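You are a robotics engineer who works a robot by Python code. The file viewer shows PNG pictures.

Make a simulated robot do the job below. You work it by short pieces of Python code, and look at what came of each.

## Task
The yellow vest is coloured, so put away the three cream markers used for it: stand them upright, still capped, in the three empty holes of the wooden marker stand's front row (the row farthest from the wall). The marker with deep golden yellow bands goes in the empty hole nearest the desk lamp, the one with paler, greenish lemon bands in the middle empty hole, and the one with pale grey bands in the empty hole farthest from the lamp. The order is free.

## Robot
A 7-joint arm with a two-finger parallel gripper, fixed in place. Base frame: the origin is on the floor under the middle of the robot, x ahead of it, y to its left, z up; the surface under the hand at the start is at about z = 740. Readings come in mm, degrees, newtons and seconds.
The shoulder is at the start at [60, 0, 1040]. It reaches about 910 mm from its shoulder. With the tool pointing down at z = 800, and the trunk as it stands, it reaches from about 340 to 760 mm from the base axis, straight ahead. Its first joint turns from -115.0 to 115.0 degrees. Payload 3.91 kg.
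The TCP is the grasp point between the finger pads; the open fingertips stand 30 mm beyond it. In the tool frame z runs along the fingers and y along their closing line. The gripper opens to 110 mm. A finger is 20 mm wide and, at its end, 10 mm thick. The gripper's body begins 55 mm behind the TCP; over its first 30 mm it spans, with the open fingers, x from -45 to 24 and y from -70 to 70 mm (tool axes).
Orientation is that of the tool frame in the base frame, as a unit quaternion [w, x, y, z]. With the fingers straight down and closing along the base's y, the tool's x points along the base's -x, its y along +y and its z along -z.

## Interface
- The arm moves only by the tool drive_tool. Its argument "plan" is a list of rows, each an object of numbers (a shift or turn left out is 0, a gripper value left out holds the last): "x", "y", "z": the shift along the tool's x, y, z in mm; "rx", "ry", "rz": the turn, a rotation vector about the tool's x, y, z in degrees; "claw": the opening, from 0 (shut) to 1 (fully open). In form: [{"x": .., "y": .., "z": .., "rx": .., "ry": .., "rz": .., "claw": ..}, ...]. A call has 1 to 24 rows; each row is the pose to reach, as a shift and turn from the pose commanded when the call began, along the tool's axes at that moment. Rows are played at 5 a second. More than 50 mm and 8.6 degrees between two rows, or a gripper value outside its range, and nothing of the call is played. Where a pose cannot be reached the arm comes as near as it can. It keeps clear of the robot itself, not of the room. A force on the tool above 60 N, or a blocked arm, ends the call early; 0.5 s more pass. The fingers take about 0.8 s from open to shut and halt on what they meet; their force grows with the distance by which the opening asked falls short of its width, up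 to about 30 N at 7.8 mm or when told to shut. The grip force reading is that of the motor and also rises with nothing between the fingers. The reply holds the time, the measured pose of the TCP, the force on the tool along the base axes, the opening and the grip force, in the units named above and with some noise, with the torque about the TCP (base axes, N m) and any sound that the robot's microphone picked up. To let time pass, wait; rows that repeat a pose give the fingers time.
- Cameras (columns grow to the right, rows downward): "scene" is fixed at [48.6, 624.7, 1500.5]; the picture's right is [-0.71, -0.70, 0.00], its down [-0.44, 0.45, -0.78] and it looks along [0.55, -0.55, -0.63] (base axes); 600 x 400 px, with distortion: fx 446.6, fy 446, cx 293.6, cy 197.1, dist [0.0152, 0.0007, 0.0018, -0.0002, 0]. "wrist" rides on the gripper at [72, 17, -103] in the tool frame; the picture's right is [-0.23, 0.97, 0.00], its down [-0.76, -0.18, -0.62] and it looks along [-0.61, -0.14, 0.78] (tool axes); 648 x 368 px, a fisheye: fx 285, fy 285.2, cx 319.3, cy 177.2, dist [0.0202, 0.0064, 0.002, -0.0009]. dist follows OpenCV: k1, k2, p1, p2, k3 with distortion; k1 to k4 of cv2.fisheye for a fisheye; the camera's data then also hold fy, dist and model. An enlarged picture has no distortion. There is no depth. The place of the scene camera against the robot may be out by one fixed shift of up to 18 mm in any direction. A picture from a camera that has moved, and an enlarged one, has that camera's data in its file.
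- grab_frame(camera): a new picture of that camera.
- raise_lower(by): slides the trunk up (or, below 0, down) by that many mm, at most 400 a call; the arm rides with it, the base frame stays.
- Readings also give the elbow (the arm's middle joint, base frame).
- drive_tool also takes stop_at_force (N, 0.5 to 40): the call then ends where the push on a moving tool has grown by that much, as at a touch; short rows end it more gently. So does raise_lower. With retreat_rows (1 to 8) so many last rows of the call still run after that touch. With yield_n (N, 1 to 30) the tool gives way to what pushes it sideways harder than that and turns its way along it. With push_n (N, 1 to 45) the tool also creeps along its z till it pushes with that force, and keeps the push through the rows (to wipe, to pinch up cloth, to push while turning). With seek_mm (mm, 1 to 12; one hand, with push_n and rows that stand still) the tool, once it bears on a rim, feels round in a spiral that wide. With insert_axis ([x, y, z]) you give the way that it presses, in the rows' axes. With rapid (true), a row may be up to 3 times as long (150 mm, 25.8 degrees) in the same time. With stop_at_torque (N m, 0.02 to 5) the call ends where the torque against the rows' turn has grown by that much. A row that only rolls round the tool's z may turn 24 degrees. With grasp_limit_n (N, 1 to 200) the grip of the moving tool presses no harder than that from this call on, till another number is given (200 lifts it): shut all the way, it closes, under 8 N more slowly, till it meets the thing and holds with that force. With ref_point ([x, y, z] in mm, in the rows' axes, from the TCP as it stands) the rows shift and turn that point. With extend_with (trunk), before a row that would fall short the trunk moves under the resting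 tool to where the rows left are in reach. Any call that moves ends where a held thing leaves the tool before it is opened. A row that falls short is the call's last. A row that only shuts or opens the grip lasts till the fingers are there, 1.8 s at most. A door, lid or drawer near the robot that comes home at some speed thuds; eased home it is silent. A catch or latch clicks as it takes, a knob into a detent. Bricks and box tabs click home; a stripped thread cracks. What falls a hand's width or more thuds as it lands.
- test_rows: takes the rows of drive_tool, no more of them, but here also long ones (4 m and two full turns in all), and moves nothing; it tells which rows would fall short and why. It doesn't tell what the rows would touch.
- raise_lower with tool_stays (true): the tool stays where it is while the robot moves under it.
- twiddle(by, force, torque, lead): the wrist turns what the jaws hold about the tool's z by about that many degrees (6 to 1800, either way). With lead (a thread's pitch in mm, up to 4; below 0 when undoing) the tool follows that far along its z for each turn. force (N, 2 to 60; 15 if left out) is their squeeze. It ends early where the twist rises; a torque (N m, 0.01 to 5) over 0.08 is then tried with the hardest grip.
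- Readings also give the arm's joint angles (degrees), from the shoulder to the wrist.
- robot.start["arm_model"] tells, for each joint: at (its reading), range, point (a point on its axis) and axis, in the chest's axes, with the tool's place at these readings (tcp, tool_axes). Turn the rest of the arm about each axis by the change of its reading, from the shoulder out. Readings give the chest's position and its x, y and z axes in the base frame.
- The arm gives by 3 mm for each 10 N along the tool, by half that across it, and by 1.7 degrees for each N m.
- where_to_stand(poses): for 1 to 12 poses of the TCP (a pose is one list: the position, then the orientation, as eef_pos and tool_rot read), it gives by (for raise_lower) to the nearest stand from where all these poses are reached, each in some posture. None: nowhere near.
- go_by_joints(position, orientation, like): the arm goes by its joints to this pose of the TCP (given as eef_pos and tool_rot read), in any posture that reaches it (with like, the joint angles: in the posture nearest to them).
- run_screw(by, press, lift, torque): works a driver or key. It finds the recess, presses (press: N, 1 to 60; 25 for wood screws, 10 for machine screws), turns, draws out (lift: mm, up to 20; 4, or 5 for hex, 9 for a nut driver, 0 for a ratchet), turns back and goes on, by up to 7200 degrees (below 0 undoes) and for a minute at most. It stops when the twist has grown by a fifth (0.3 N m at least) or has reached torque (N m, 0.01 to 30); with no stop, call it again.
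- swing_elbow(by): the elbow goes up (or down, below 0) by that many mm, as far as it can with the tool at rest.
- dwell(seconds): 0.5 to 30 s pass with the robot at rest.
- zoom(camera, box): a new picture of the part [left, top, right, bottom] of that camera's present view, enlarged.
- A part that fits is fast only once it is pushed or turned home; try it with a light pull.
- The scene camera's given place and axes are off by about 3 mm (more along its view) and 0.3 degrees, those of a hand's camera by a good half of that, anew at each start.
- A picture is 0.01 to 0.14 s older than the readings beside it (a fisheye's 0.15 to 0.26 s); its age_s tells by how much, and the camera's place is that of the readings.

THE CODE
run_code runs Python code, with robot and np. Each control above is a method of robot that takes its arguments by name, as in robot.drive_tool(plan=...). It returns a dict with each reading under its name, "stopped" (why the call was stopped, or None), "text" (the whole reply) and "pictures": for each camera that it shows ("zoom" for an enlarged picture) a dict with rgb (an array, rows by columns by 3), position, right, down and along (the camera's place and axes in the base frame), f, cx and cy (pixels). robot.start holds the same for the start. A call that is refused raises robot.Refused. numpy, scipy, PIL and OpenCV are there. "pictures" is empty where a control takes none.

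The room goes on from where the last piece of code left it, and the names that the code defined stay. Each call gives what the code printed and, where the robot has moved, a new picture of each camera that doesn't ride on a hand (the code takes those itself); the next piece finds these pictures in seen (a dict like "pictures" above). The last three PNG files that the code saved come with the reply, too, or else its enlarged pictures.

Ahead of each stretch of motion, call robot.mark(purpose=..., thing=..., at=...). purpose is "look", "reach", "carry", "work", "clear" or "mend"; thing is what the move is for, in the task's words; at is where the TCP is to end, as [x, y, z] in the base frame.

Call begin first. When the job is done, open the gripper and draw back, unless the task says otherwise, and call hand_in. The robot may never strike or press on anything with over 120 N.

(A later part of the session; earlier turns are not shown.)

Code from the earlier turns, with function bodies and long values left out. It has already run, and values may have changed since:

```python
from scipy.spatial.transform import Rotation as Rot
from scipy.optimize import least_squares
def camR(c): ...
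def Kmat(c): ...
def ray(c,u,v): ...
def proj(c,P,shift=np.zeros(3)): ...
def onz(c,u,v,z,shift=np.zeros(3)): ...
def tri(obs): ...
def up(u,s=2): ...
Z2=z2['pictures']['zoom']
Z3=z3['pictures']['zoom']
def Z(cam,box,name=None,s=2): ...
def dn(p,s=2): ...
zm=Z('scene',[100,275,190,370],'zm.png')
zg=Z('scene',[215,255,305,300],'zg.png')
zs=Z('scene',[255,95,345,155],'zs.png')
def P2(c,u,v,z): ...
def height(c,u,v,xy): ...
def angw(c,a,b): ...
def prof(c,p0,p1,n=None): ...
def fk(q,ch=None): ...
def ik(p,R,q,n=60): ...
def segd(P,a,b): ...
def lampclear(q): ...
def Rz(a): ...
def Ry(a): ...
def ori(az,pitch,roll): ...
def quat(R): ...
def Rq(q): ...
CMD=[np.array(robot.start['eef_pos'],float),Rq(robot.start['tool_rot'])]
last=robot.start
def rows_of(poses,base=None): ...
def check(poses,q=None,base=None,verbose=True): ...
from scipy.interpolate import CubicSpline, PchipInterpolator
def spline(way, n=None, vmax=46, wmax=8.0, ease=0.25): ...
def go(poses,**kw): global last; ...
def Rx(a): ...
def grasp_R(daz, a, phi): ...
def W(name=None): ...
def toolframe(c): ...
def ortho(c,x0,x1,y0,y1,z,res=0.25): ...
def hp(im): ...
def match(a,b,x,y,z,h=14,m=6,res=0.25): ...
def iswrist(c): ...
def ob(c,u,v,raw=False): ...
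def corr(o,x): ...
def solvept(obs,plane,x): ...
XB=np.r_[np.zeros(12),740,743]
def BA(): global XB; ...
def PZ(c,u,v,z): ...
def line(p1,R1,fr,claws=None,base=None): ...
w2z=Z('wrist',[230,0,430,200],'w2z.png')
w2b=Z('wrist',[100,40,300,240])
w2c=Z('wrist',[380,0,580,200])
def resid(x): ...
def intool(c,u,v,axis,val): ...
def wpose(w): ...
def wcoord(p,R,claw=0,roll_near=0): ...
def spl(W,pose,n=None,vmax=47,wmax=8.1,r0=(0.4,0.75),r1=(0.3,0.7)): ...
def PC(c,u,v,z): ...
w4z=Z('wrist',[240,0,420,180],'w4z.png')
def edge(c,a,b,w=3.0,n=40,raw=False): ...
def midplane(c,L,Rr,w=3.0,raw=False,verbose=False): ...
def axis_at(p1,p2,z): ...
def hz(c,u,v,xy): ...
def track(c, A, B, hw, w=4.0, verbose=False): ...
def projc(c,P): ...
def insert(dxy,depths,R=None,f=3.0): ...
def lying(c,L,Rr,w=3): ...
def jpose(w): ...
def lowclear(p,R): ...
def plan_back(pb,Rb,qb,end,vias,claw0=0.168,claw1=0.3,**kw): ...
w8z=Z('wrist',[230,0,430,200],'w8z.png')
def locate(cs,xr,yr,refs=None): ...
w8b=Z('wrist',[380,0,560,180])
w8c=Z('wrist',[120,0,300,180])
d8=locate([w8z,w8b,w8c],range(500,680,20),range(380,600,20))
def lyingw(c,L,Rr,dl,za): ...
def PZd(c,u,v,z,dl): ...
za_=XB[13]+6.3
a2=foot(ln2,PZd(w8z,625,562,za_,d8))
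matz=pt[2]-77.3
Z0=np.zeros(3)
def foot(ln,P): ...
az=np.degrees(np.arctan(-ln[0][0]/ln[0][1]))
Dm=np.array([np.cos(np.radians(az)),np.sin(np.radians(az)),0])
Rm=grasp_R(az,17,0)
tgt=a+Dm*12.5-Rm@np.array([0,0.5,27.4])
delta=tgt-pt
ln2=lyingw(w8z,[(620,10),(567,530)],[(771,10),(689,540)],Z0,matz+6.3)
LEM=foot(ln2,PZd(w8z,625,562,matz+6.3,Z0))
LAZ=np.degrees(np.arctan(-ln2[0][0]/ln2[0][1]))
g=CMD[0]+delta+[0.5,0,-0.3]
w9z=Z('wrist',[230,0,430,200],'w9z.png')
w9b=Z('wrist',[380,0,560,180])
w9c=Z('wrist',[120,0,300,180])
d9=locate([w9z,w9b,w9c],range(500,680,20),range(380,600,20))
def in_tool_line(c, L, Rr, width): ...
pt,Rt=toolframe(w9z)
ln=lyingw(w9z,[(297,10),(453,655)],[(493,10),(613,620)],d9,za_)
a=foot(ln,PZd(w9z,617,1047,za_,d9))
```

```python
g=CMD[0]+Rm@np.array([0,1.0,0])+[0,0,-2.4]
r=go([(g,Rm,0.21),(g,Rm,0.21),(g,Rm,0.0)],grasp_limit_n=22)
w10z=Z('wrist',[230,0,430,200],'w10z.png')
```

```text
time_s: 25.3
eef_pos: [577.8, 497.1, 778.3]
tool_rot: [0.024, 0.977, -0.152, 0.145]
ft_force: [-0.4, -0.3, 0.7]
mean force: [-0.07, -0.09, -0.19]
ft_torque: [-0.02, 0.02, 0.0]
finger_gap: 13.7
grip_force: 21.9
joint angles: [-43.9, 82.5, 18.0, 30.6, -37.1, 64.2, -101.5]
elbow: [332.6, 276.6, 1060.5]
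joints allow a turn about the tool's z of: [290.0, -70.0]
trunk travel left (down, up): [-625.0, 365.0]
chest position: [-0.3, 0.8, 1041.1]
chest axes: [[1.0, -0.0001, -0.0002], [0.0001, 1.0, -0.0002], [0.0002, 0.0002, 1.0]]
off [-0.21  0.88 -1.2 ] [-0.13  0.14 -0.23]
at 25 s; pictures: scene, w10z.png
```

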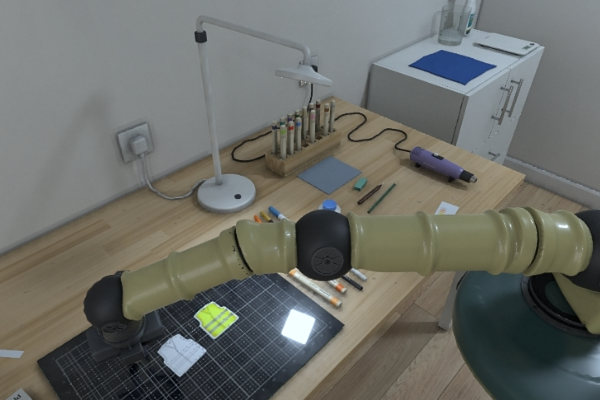

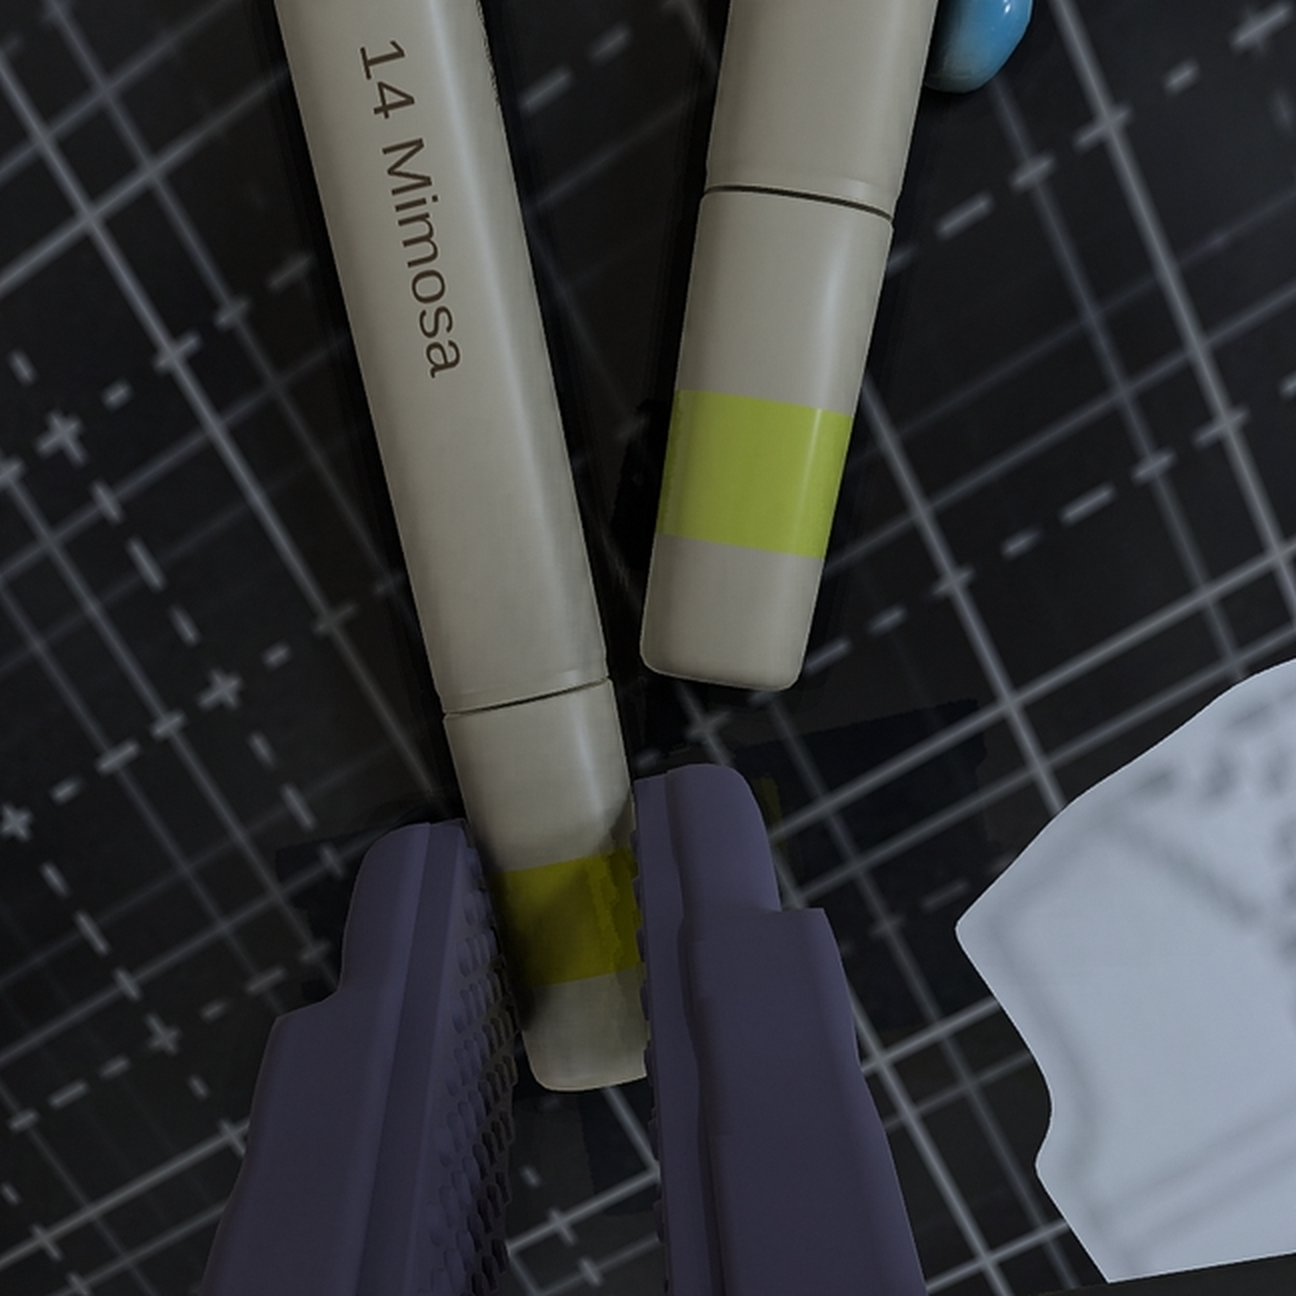

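```python
ax=in_tool_line(w10z,[(277,10),(438,680)],[(479,10),(603,650)],15.5);print(ax)
def inhand(a_deg,z0,capx,y=0.7):
    d=np.array([np.cos(np.radians(a_deg)),0,np.sin(np.radians(a_deg))]);g=np.array([0,y,z0]);return g,d,g-d*capx,g+d*(146-capx)
gT,dT,topT,botT=inhand(17,27.2,15.3)
print(botT)
Ri=ori(0,73,0)
def carry(start,end,wvias,lift=(8,24,44),n=24,long=None,tail=(0.7,0.3),head=(0.0,0.15,0.7)):
    # orientation along the shortest turn; wrist along a smooth curve given by (turn fraction, azimuth, radius, height)
    p0,R0=start;p1,R1=end
    rv=Rot.from_matrix(R1@R0.T).as_rotvec()
    if (R0.T@rv)[2]<0: rv=rv*(1-2*np.pi/np.linalg.norm(rv))
    v=np.ones(n);v[:len(head)]=head;v[n-len(tail):]=tail;u=np.cumsum(v)/v.sum()
    wa=wcoord(p0,R0);wb=wcoord(p1,R1)
    T=[0]+[w[0] for w in wvias]+[1];Wv=np.array([wa[:3]]+[w[1:] for w in wvias]+[wb[:3]]);f=PchipInterpolator(T,Wv)
    out=[]
    for i in range(n):
        R=Rot.from_rotvec(rv*u[i]).as_matrix()@R0;al,rr,z=f(u[i])
        p=np.array([60.5+rr*np.cos(np.radians(al)),rr*np.sin(np.radians(al)),z])+205*R[:,2]
        if i<len(lift): p[2]=max(p[2],p0[2]+lift[i])
        out.append((p,R,None))
    print('turn',np.degrees(np.linalg.norm(rv)),np.round(wa,0),np.round(wb,0))
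    return out
pe=np.array([790,-203.6,808])-Ri@botT;print(pe)
ps=carry(CMD,(pe,Ri),[[0.1,47.5,625,1030],[0.35,42,455,1040],[0.6,14,350,1020],[0.82,-15,440,1005]],lift=(12,34,52))
q=check(ps);print(np.array([p+R@botT for p,R,_ in ps]).round(0).T,[int(lowclear(p,R)) for p,R,_ in ps])
```

```text
[[69.95  1.5  45.65]
 [22.8   1.02 31.13]]
[124.99   0.7   65.41]
[ 763.99 -204.3   946.65]
turn 167.66283913953987 [  48.  690.  976.   17.  -66. -180.    0.] [ -22.  547. 1007.   73.   22.    0.    0.]
[578.  496.2 791.5] step 12 mm 0.0 deg q [ -44.   80.   18.   34.  -37.   64. -101.] err 0.000 lamp 247
[575.3 494.7 813.5] step 22 mm 1.2 deg q [-43.  76.  18.  39. -37.  63. -99.] err 0.000 lamp 239
[563.5 486.8 831.5] step 23 mm 5.6 deg q [-41.  69.  17.  52. -37.  55. -91.] err 0.000 lamp 227
[548.6 474.1 832.7] step 20 mm 8.0 deg q [-40.  63.  15.  65. -37.  44. -80.] err 0.000 lamp 223
[534.8 459.2 839.8] step 22 mm 8.0 deg q [-40.  58.  13.  76. -37.  35. -70.] err 0.000 lamp 227
[521.7 441.  846.3] step 23 mm 8.0 deg q [-41.  53.   8.  86. -38.  24. -60.] err 0.000 lamp 234
[510.4 420.7 853.3] step 24 mm 8.0 deg q [-44.  49.   2.  95. -38.  14. -50.] err 0.000 lamp 240
[501.8 399.4 860.7] step 24 mm 8.0 deg q [-49.  46.  -7. 103. -37.   3. -42.] err 0.000 lamp 241
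[497.  378.3 868.3] step 23 mm 8.0 deg q [-54.  44. -15. 110. -34.  -7. -37.] err 0.000 lamp 235
[497.6 355.4 875.8] step 24 mm 8.0 deg q [-57.  43. -22. 116. -29. -15. -34.] err 0.000 lamp 221
[504.8 319.8 881.8] step 37 mm 8.0 deg q [-56.  42. -25. 121. -25. -24. -33.] err 0.000 lamp 195
[514.7 276.2 886.7] step 45 mm 8.0 deg q [-52.  41. -26. 127. -24. -33. -32.] err 0.000 lamp 167
[525.2 230.3 891.2] step 47 mm 8.0 deg q [-46.  41. -27. 131. -24. -41. -30.] err 0.000 lamp 144
[537.4 186.8 896.1] step 45 mm 8.0 deg q [-39.  41. -26. 133. -24. -48. -27.] err 0.000 lamp 125
[554.6 147.7 902. ] step 43 mm 8.0 deg q [-33.  41. -26. 134. -26. -53. -23.] err 0.000 lamp 107
[581.  101.8 907.4] step 53 mm 8.0 deg q [-25.  42. -26. 131. -29. -57. -18.] err 0.000 lamp 84
[610.8  47.7 912.3] step 62 mm 8.0 deg q [-17.  44. -25. 127. -32. -59. -11.] err 0.000 lamp 66
[638.7  -8.9 917.5] step 63 mm 8.0 deg q [-10.  46. -25. 122. -36. -60.  -4.] err 0.000 lamp 60
[663.2 -58.6 923.6] step 56 mm 8.0 deg q [ -4.  48. -24. 117. -37. -60.   4.] err 0.000 lamp 64
[686.1 -97.2 930.6] step 45 mm 8.0 deg q [  1.  49. -22. 112. -37. -59.  11.] err 0.000 lamp 70
[ 709.8 -136.5  936.8] step 46 mm 8.0 deg q [  5.  51. -21. 106. -36. -56.  18.] err 0.000 lamp 78
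[ 735.2 -173.7  942.1] step 45 mm 8.0 deg q [  8.  53. -19.  99. -35. -53.  26.] err 0.000 lamp 86
[ 754.9 -196.1  945.4] step 30 mm 5.6 deg q [ 10.  54. -18.  93. -34. -49.  31.] err 0.000 lamp 89
[ 764.  -204.3  946.7] step 12 mm 2.4 deg q [ 11.  55. -18.  91. -33. -47.  33.] err 0.000 lamp 90
[[ 710.  707.  692.  672.  652.  633.  614.  598.  585.  578.  577.  579.
   582.  587.  598.  619.  644.  668.  689.  711.  734.  760.  780.  790.]
 [ 454.  451.  436.  414.  390.  365.  338.  312.  288.  263.  227.  185.
   142.  103.   70.   31.  -15.  -62. -102. -130. -158. -184. -199. -204.]
 [ 765.  787.  803.  801.  803.  804.  805.  806.  806.  806.  804.  801.
   797.  794.  793.  791.  790.  790.  792.  796.  799.  804.  807.  808.]] [762, 784, 802, 804, 811, 818, 826, 834, 843, 851, 859, 865, 871, 875, 878, 877, 873, 870, 869, 871, 873, 876, 878, 879]
at 25 s; pictures: none, as the robot has not moved
```

```python
def carry2(start,end,pvias,n=24,tail=(0.7,0.3),head=(0.0,0.2,0.75),vmax=47):
    # TCP along a smooth curve with eased speed; orientation along the shortest turn
    p0,R0=start;p1,R1=end
    rv=Rot.from_matrix(R1@R0.T).as_rotvec()
    if (R0.T@rv)[2]<0: rv=rv*(1-2*np.pi/np.linalg.norm(rv))
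    v=np.ones(n);v[:len(head)]=head;v[n-len(tail):]=tail;u=np.cumsum(v)/v.sum()
    P=np.array([p0]+list(pvias)+[p1],float);t=np.r_[0,np.cumsum(np.linalg.norm(np.diff(P,axis=0),axis=1))]
    f=PchipInterpolator(t,P);tt=np.linspace(0,t[-1],400);D=f(tt);s=np.r_[0,np.cumsum(np.linalg.norm(np.diff(D,axis=0),axis=1))]
    w=np.ones(n);w[:4]=[0.3,0.55,0.7,0.85];w[-3:]=[0.85,0.6,0.28]
    ss=np.cumsum(w)/w.sum()*s[-1]
    return [(f(np.interp(ss[i],s,tt)),Rot.from_rotvec(rv*u[i]).as_matrix()@R0,None) for i in range(n)]
def report(ps,b):
    q=check(ps);B=np.array([p+R@b for p,R,_ in ps]);print(B.round(0).T,[int(lowclear(p,R)) for p,R,_ in ps])
    print(robot.test_rows(plan=rows_of(ps))['text'])
c0=CMD[0]
ps=carry2(CMD,(pe,Ri),[c0+[-1,-1,32],[535,430,862],[505,290,905],[525,130,930],[600,-40,948],[690,-165,950]])
report(ps,botT)
```

```text
[577.9 496.1 791.8] step 12 mm 0.0 deg q [ -44.   80.   18.   34.  -37.   63. -101.] err 0.000 lamp 247
[576.7 494.8 814.3] step 23 mm 1.6 deg q [-43.  76.  18.  38. -37.  63. -99.] err 0.000 lamp 238
[564.8 479.7 834.9] step 28 mm 6.0 deg q [-40.  68.  17.  54. -37.  54. -90.] err 0.000 lamp 222
[547.2 453.9 850.5] step 35 mm 8.0 deg q [-38.  59.  15.  71. -37.  42. -79.] err 0.000 lamp 217
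[531.4 419.7 866.7] step 41 mm 8.0 deg q [-37.  51.  12.  85. -37.  31. -70.] err 0.000 lamp 216
[519.8 382.9 880.8] step 41 mm 8.0 deg q [-36.  45.   8.  97. -38.  20. -62.] err 0.000 lamp 208
[510.7 344.5 892.2] step 41 mm 8.0 deg q [-37.  39.   3. 107. -38.  10. -55.] err 0.000 lamp 191
[505.5 304.9 901.8] step 41 mm 8.0 deg q [-38.  35.  -4. 116. -37.  -1. -51.] err 0.000 lamp 168
[505.7 264.6 910. ] step 41 mm 8.0 deg q [-37.  33.  -9. 123. -36. -11. -49.] err 0.000 lamp 141
[509.3 224.3 916.9] step 41 mm 8.0 deg q [-33.  31. -11. 128. -35. -19. -47.] err 0.000 lamp 118
[515.1 184.  922.9] step 41 mm 8.0 deg q [-27.  30. -11. 132. -35. -26. -46.] err 0.000 lamp 100
[522.3 143.9 928.2] step 41 mm 8.0 deg q [-20.  29. -11. 134. -37. -33. -43.] err 0.000 lamp 87
[531.4 104.2 933.3] step 41 mm 8.0 deg q [-14.  30. -11. 136. -40. -39. -39.] err 0.000 lamp 78
[545.3  65.9 938.4] step 41 mm 8.0 deg q [ -7.  31. -11. 135. -42. -43. -34.] err 0.000 lamp 71
[562.6  28.8 942.9] step 41 mm 8.0 deg q [ -1.  32. -10. 133. -45. -47. -28.] err 0.000 lamp 67
[581.8  -7.3 946.3] step 41 mm 8.0 deg q [  4.  34. -10. 130. -46. -50. -22.] err 0.000 lamp 69
[601.8 -43.2 948.1] step 41 mm 8.0 deg q [  9.  36.  -9. 126. -47. -52. -16.] err 0.000 lamp 80
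[622.2 -78.9 948.9] step 41 mm 8.0 deg q [ 13.  39.  -9. 122. -47. -53.  -9.] err 0.000 lamp 96
[ 644.3 -113.5  949.5] step 41 mm 8.0 deg q [ 16.  42.  -8. 117. -46. -54.  -3.] err 0.000 lamp 116
[ 669.7 -145.8  949.9] step 41 mm 8.0 deg q [ 19.  44.  -7. 112. -44. -53.   4.] err 0.000 lamp 134
[ 700.5 -172.9  949.9] step 41 mm 8.0 deg q [ 20.  47.  -5. 105. -42. -50.  11.] err 0.000 lamp 134
[ 730.7 -190.4  948.6] step 35 mm 8.0 deg q [ 21.  50.  -4.  98. -38. -47.  16.] err 0.000 lamp 128
[ 753.2 -200.3  947.3] step 25 mm 5.6 deg q [ 21.  53.  -2.  93. -35. -43.  19.] err 0.000 lamp 121
[ 764.  -204.3  946.7] step 12 mm 2.4 deg q [ 21.  54.  -2.  91. -33. -42.  21.] err 0.000 lamp 118
[[ 710.  708.  693.  670.  648.  630.  614.  601.  593.  589.  587.  586.
   588.  595.  606.  619.  635.  651.  671.  694.  724.  755.  779.  790.]
 [ 454.  450.  428.  393.  350.  306.  261.  217.  174.  132.   91.   53.
    16.  -18.  -49.  -78. -106. -132. -157. -178. -194. -201. -203. -204.]
 [ 766.  788.  806.  818.  830.  838.  844.  846.  847.  846.  844.  842.
   839.  836.  833.  830.  826.  822.  818.  815.  813.  810.  809.  808.]] [763, 785, 806, 821, 838, 853, 865, 875, 884, 893, 900, 906, 913, 917, 919, 915, 908, 901, 895, 890, 886, 882, 880, 879]
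every row is in reach
at 25 s; pictures: scene
```

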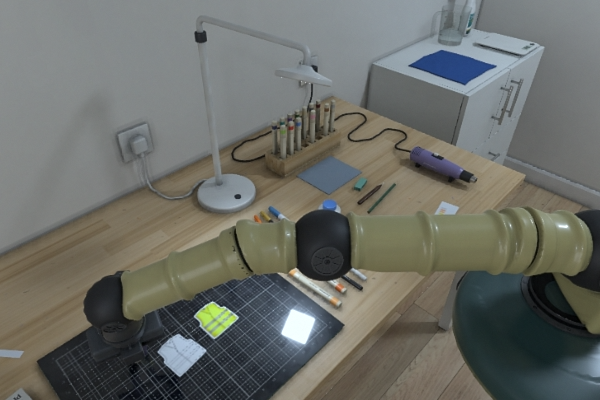

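```python
robot.mark(purpose='carry',thing='marker with deep golden yellow bands',at=[790.3,-204.3,887])
r=go(ps)
w11z=Z('wrist',[200,0,440,200],'w11z.png');print(toolframe(w11z)[0],fk(last['joint angles'],np.array(last['chest position']))[0])
s11=Z('scene',[270,88,360,160],'s11.png')
```

```text
time_s: 30.5
eef_pos: [763.2, -203.0, 946.9]
tool_rot: [0.594, 0.0, 0.805, 0.0]
ft_force: [0.4, 0.1, -0.6]
ft_torque: [-0.01, 0.0, -0.01]
finger_gap: 13.7
grip_force: 18.0
joint angles: [22.7, 53.7, 1.2, 91.0, -32.6, -40.8, 18.1]
elbow: [369.0, -129.0, 1241.6]
joints allow a turn about the tool's z of: [310.0, -290.0]
trunk travel left (down, up): [-625.0, 365.0]
chest position: [-0.3, 0.6, 1041.1]
chest axes: [[1.0, -0.0001, -0.0002], [0.0001, 1.0, 0.0001], [0.0002, -0.0001, 1.0]]
off [-0.79  1.3   0.25] [-0.    0.15  0.  ]
[ 762.3  -202.39  946.01] [ 762.02 -203.41  948.53]
at 31 s; pictures: scene, w11z.png, s11.png
```

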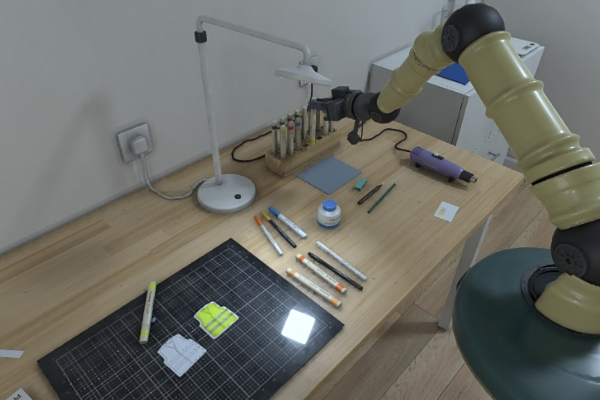

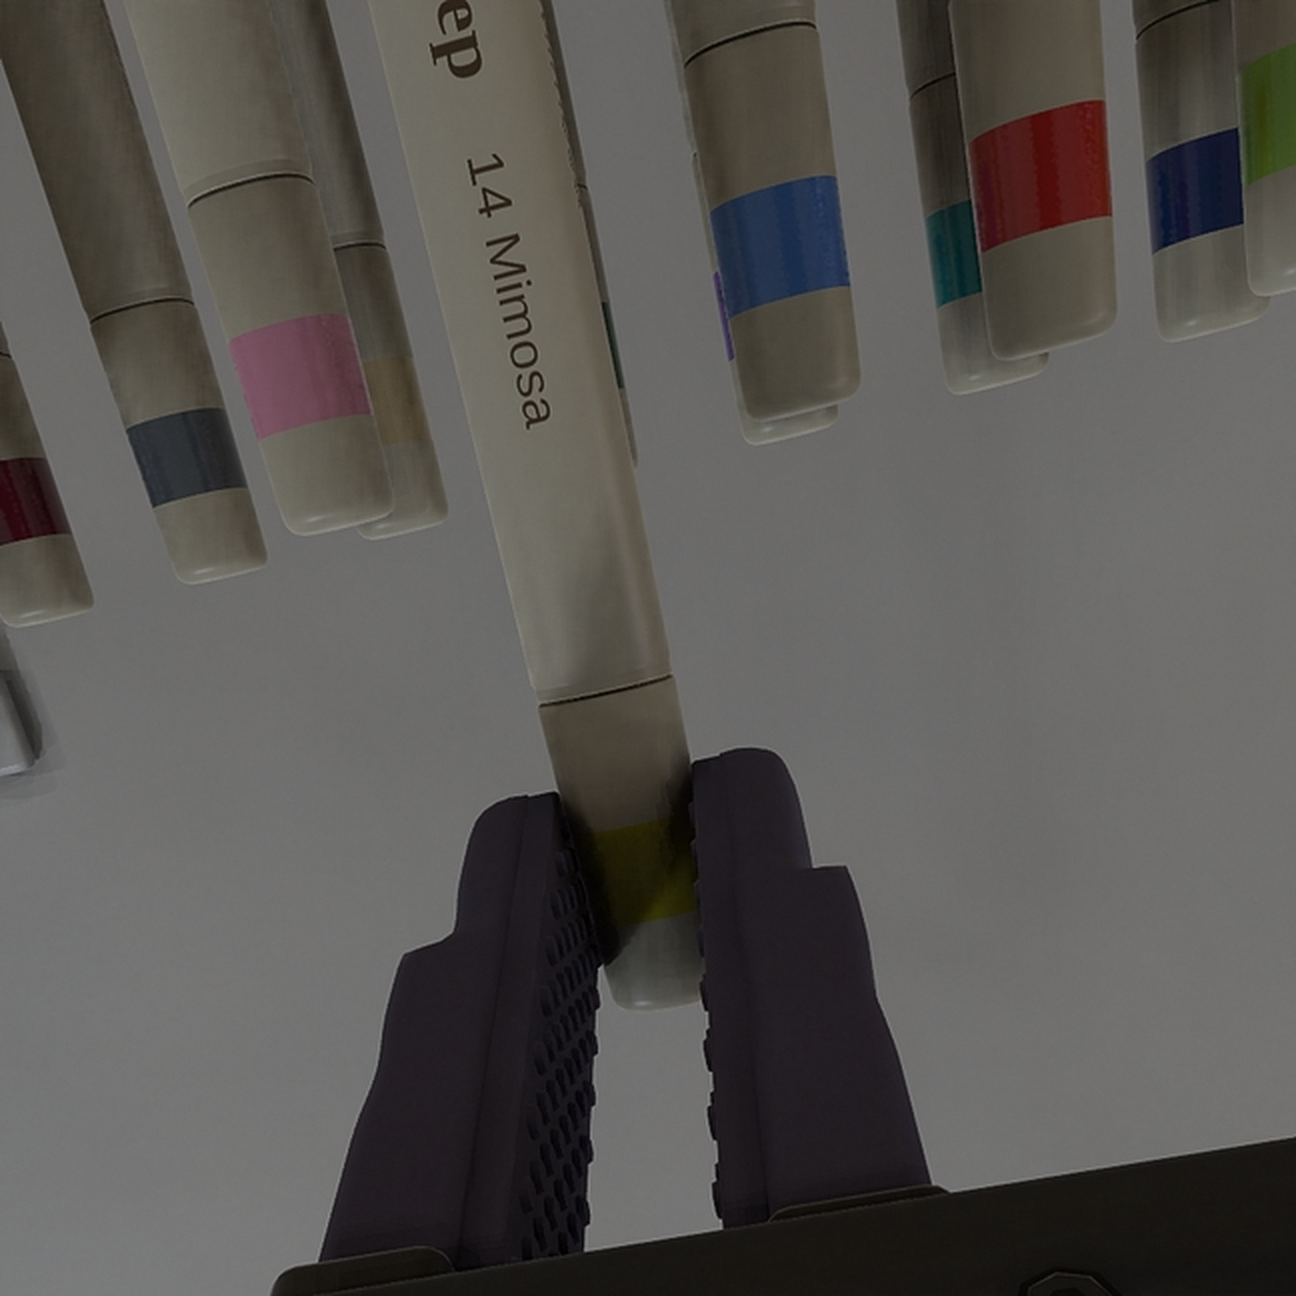

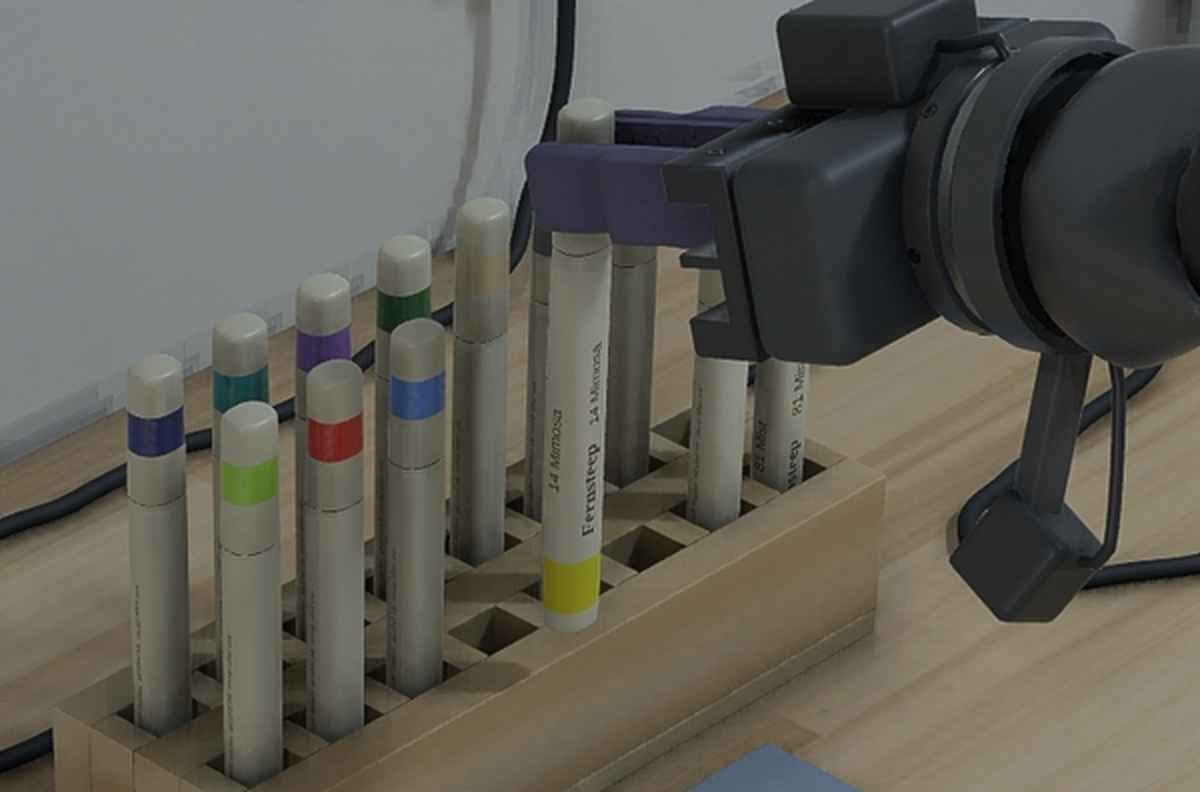

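```python
blue_s=midplane(zs,[(548,330),(542,700)],[(612,330),(609,700)],w=2,verbose=True)
pink_s=midplane(zs,[(739,240),(726,610)],[(802,240),(792,610)],w=2,verbose=True)
blue_w=midplane(w11z,[(711,215),(743,395)],[(818,35),(858,360)],w=2,verbose=True)
pink_w=midplane(w11z,[(191,212),(284,510)],[(316,190),(391,490)],w=2,verbose=True)
B=axis_at(blue_s,blue_w,875);Pk=axis_at(pink_s,pink_w,875);print(B,Pk,(B+Pk)/2)
ms=midplane(s11,[(553,260),(542,605)],[(611,260),(599,605)],w=2,verbose=True)
mw=midplane(w11z,[(372,10),(533,680)],[(640,480),(668,650)],w=2,verbose=True)
mw2=midplane(w11z,[(372,10),(533,680)],[(573,165),(668,650)],w=2,verbose=True)
for z in (808,880,945): print(axis_at(ms,mw,z),axis_at(ms,mw2,z))
print(hz(s11,570,618,axis_at(ms,mw,808)),hz(s11,587,110,axis_at(ms,mw,950)))
print(in_tool_line(w11z,[(372,10),(533,680)],[(541,10),(668,650)],15.5))
```

```text
edge [543.7  329.93] [539.65 699.96] 0.11
   edge [612.97 330.01] [608.64 700.  ] 0.17
   edge [735.71 239.88] [724.57 609.95] 0.11
   edge [803.62 240.04] [791.23 609.98] 0.17
   edge [710.11 215.16] [742.39 395.11] 0.17
   edge [818.51  34.94] [858.94 359.88] 0.09
   edge [188.03 212.93] [282.15 510.58] 0.2
   edge [318.28 189.43] [393.26 489.43] 0.13
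[ 816.02 -173.29  875.  ] [ 815.45 -232.57  875.  ] [ 815.73 -202.93  875.  ]
   edge [549.59 259.89] [538.67 604.89] 0.31
   edge [611.2  260.01] [598.33 604.98] 0.11
   edge [369.29  10.65] [529.34 680.88] 0.06
   edge [635.1  480.81] [667.87 650.02] 0.16
   edge [369.29  10.65] [529.34 680.88] 0.06
   edge [573.74 164.85] [668.06 649.99] 0.2
[ 786.21 -200.52  808.  ] [ 786.24 -200.56  808.  ]
[ 786.8  -201.28  880.  ] [ 786.8  -201.29  880.  ]
[ 787.33 -201.97  945.  ] [ 787.31 -201.94  945.  ]
[ 785.82 -200.86  810.78] [ 787.1  -202.26  955.22]
[[79.    1.37 47.98]
 [22.55  0.75 32.26]]
at 31 s; pictures: none, as the robot has not moved
```

```python
Rn=Rx(-0.5)@Ry(-0.4)@CMD[1]
p1=CMD[0]+[28.0,-0.8,-12.0]
pl=line(p1,Rn,[0.25,0.62,0.9,1.0,1.0])
pl=[(np.r_[p[:2],CMD[0][2]-dz],R,None) for (p,R,_),dz in zip(pl,[0.8,3,7,10.5,12])]
r=go(pl)
w12z=Z('wrist',[200,0,440,200],'w12z.png');print(toolframe(w12z)[0],fk(last['joint angles'],np.array(last['chest position']))[0])
s12=Z('scene',[270,88,360,160],'s12.png')
```

```text
time_s: 31.7
eef_pos: [791.7, -204.9, 934.2]
tool_rot: [0.598, -0.004, 0.802, -0.005]
ft_force: [0.1, -0.6, -0.3]
ft_torque: [-0.01, -0.04, 0.02]
finger_gap: 13.7
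grip_force: 18.4
joint angles: [21.8, 58.1, 1.5, 83.6, -32.7, -38.3, 18.6]
elbow: [385.0, -130.2, 1217.0]
joints allow a turn about the tool's z of: [310.0, -290.0]
trunk travel left (down, up): [-625.0, 365.0]
chest position: [-0.1, 0.6, 1041.1]
chest axes: [[1.0, -0.0001, -0.0004], [0.0001, 1.0, 0.0], [0.0004, 0.0, 1.0]]
off [-0.29  0.2  -0.45] [-0.23 -0.02  0.03]
[ 790.99 -203.59  934.32] [ 790.84 -203.94  935.38]
at 32 s; pictures: scene, w12z.png, s12.png
```

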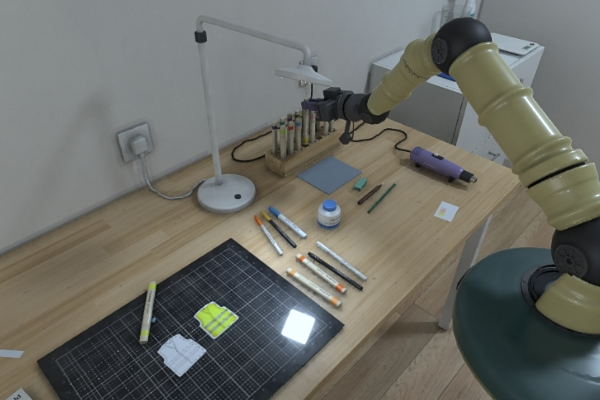

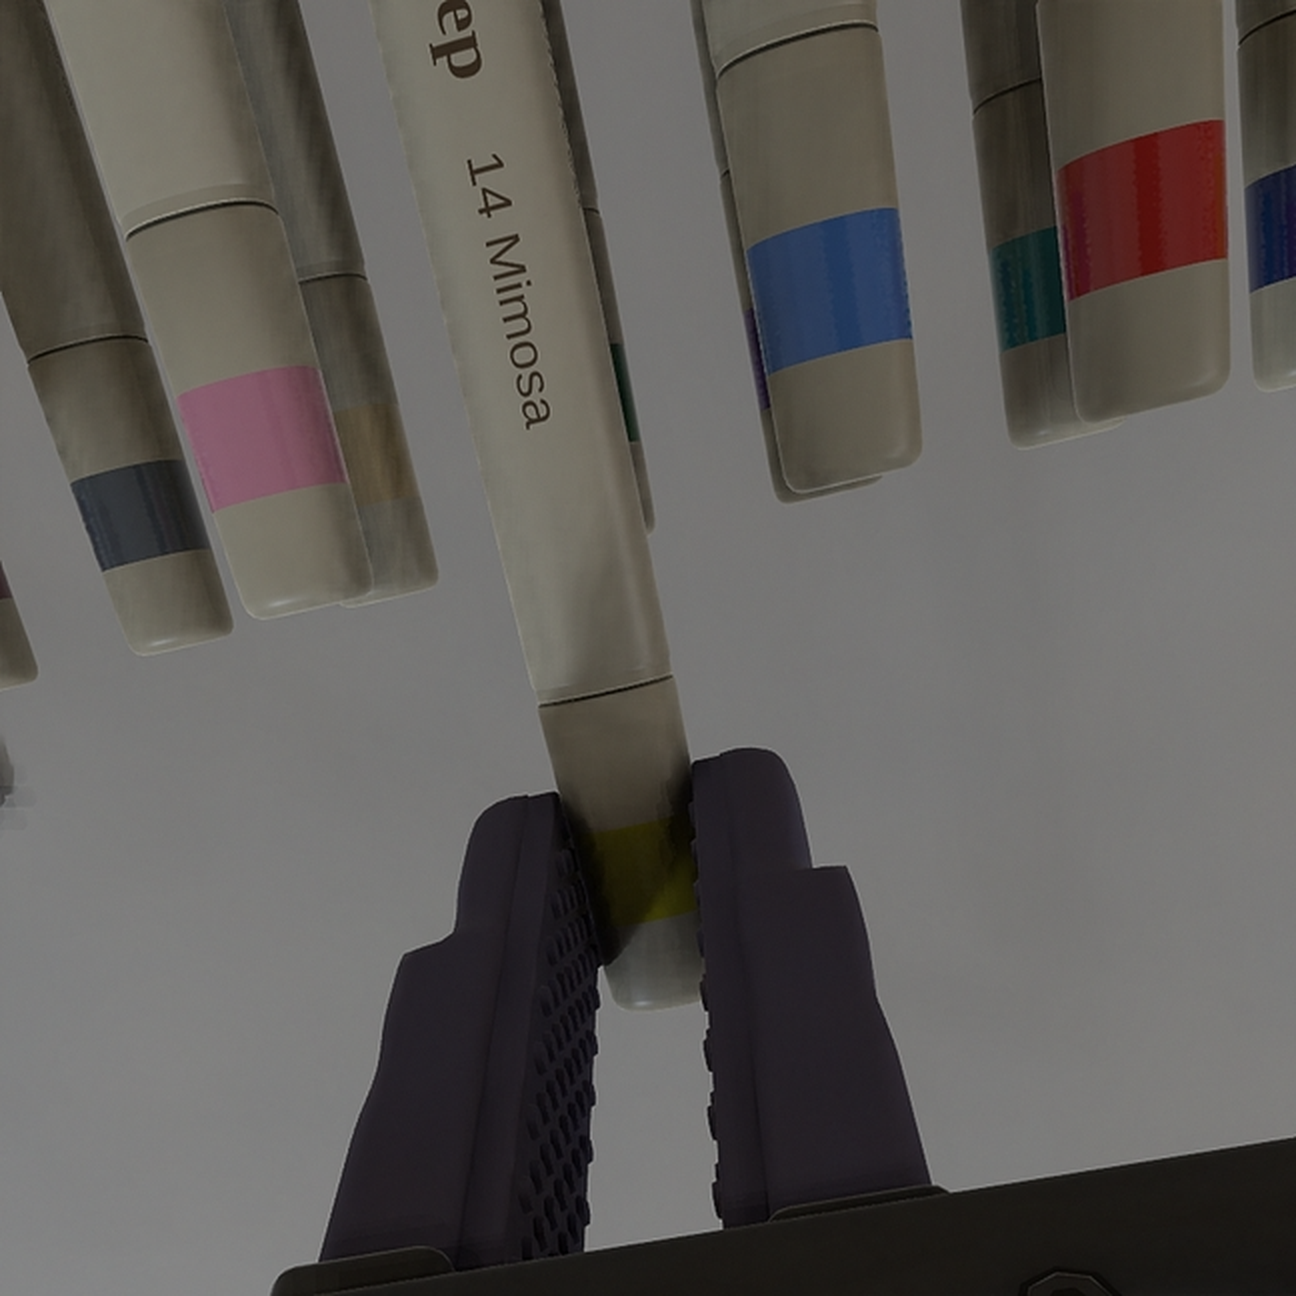

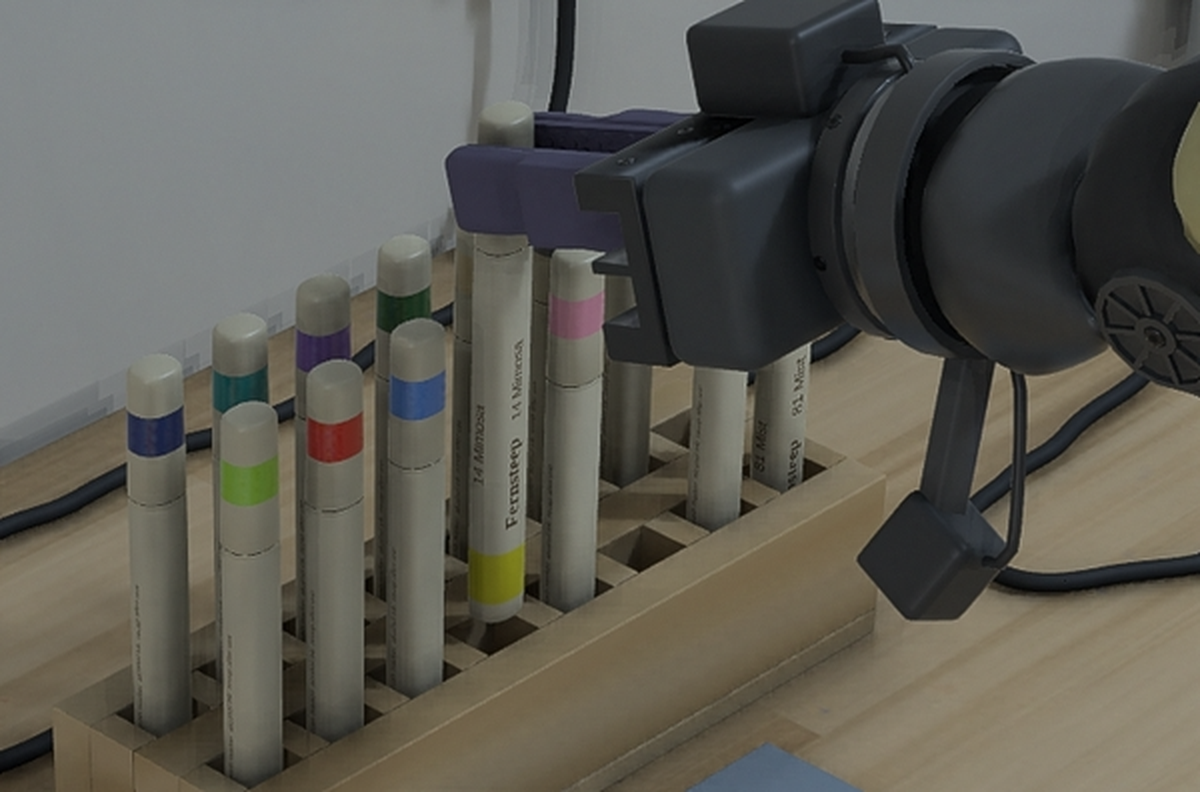

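```python
blue_w=midplane(w12z,[(720,90),(782,465)],[(879,45),(920,430)],w=2,verbose=True)
pink_w=midplane(w12z,[(130,250),(243,590)],[(282,225),(369,575)],w=2,verbose=True)
B=axis_at(blue_s,blue_w,875);Pk=axis_at(pink_s,pink_w,875);print(B,Pk,(B+Pk)/2)
s12b=Z('scene',[280,100,340,152],'s12b.png')
mw=midplane(w12z,[(369.3,10.6),(529.3,680.9)],[(573.7,165),(668,650)],w=1.5,verbose=True)
ms=midplane(s12,[(474,262),(468,595)],[(532,262),(524,595)],w=2,verbose=True)
for z in (795,880,935): print(axis_at(ms,mw,z))
ms2=track(s12b,axis_at(ms,mw,900),axis_at(ms,mw,803),7.4,w=2.5,verbose=True)
for z in (795,880,935): print(axis_at(ms2,mw,z))
print(hz(s12,496,608,axis_at(ms,mw,800)),hz(s12,507,113,axis_at(ms,mw,940)),hz(s12,418,330,B))
```

```text
edge [715.68  90.72] [780.   465.33] 0.08
   edge [881.21  44.77] [921.52 429.84] 0.09
   edge [128.21 250.59] [240.43 590.85] 0.23
   edge [283.8  224.55] [373.18 573.96] 0.07
[ 816.24 -173.52  875.  ] [ 815.12 -232.2   875.  ] [ 815.68 -202.86  875.  ]
   edge [372.39   9.86] [529.14 680.94] 0.32
   edge [573.67 165.01] [668.57 649.89] 0.2
   edge [472.88 261.98] [466.97 594.98] 0.05
   edge [532.01 262.  ] [523.29 594.98] 0.08
[ 815.01 -203.31  795.  ]
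[ 814.95 -203.18  880.  ]
[ 814.91 -203.1   935.  ]
   edge [580.34 196.47] [568.8 647.6] 0.09
   edge [499.12 195.04] [490.49 646.11] 0.15
[ 814.97 -203.31  795.  ]
[ 814.87 -203.18  880.  ]
[ 814.8  -203.09  935.  ]
[ 814.78 -203.52  800.1 ] [ 814.67 -203.31  944.55] [ 816.2  -173.55  894.7 ]
at 32 s; pictures: s12b.png
```

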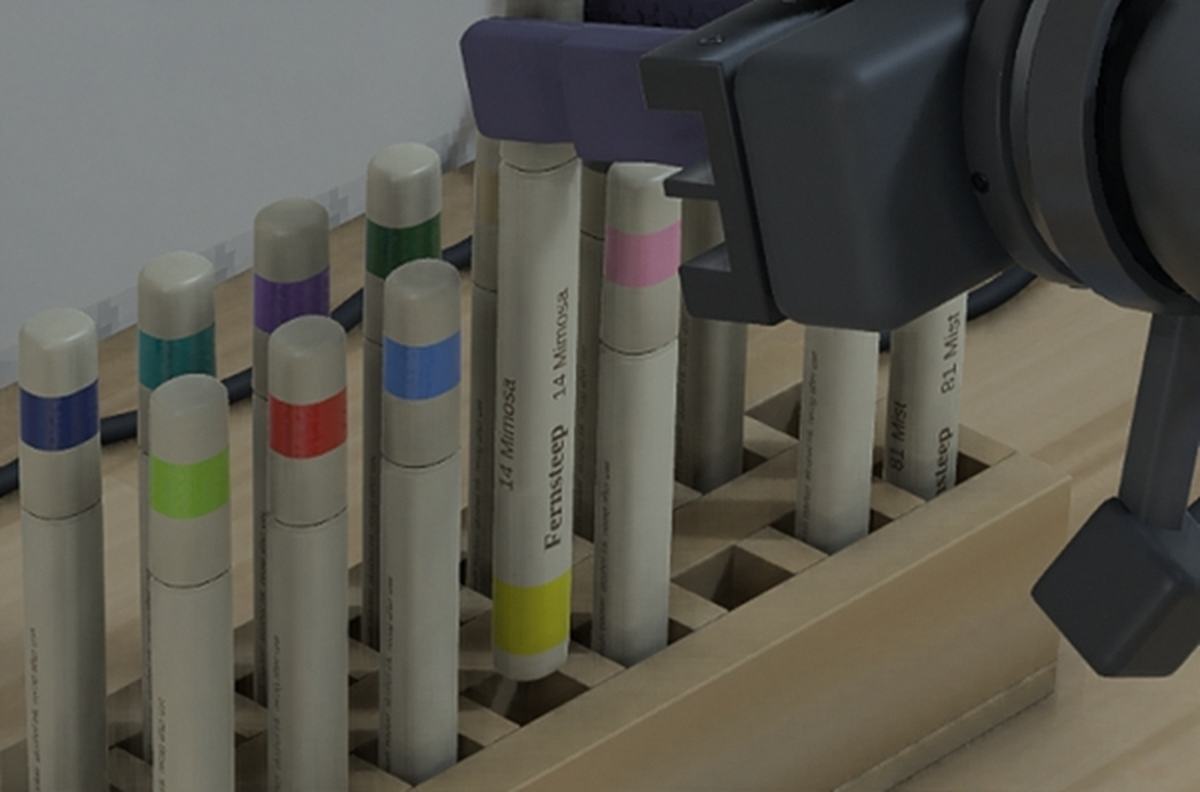

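```python
r=insert([0.4,0.3],[2,4.5,7,9.5,12.5,17,22,27,32,37,42,45.5,48,49.5,50.7,51.5])
w13z=Z('wrist',[200,0,440,200],'w13z.png');print(toolframe(w13z)[0],fk(last['joint angles'],np.array(last['chest position']))[0])
s13=Z('scene',[270,88,360,160],'s13.png')
```

```text
time_s: 35.6
eef_pos: [791.1, -205.1, 885.5]
tool_rot: [0.598, -0.005, 0.802, -0.005]
ft_force: [-0.7, -0.4, 2.1]
ft_torque: [-0.01, -0.01, -0.04]
finger_gap: 13.7
grip_force: 17.9
joint angles: [21.3, 63.7, 0.8, 81.9, -30.3, -41.9, 15.9]
elbow: [401.0, -131.0, 1179.2]
joints allow a turn about the tool's z of: [280.0, -280.0]
trunk travel left (down, up): [-626.0, 364.0]
chest position: [-0.4, 0.6, 1041.1]
chest axes: [[1.0, -0.0001, -0.0001], [0.0001, 1.0, 0.0], [0.0001, 0.0, 1.0]]
stopped in row 16: the force on the tool changed by as much as was asked; the commanded pose now lies on the row's line, as far along as the tool got
off [0. 0. 0.] [0. 0. 0.]
[ 790.7  -204.2   884.31] [ 790.59 -203.08  885.91]
at 36 s; pictures: scene, w13z.png, s13.png
```

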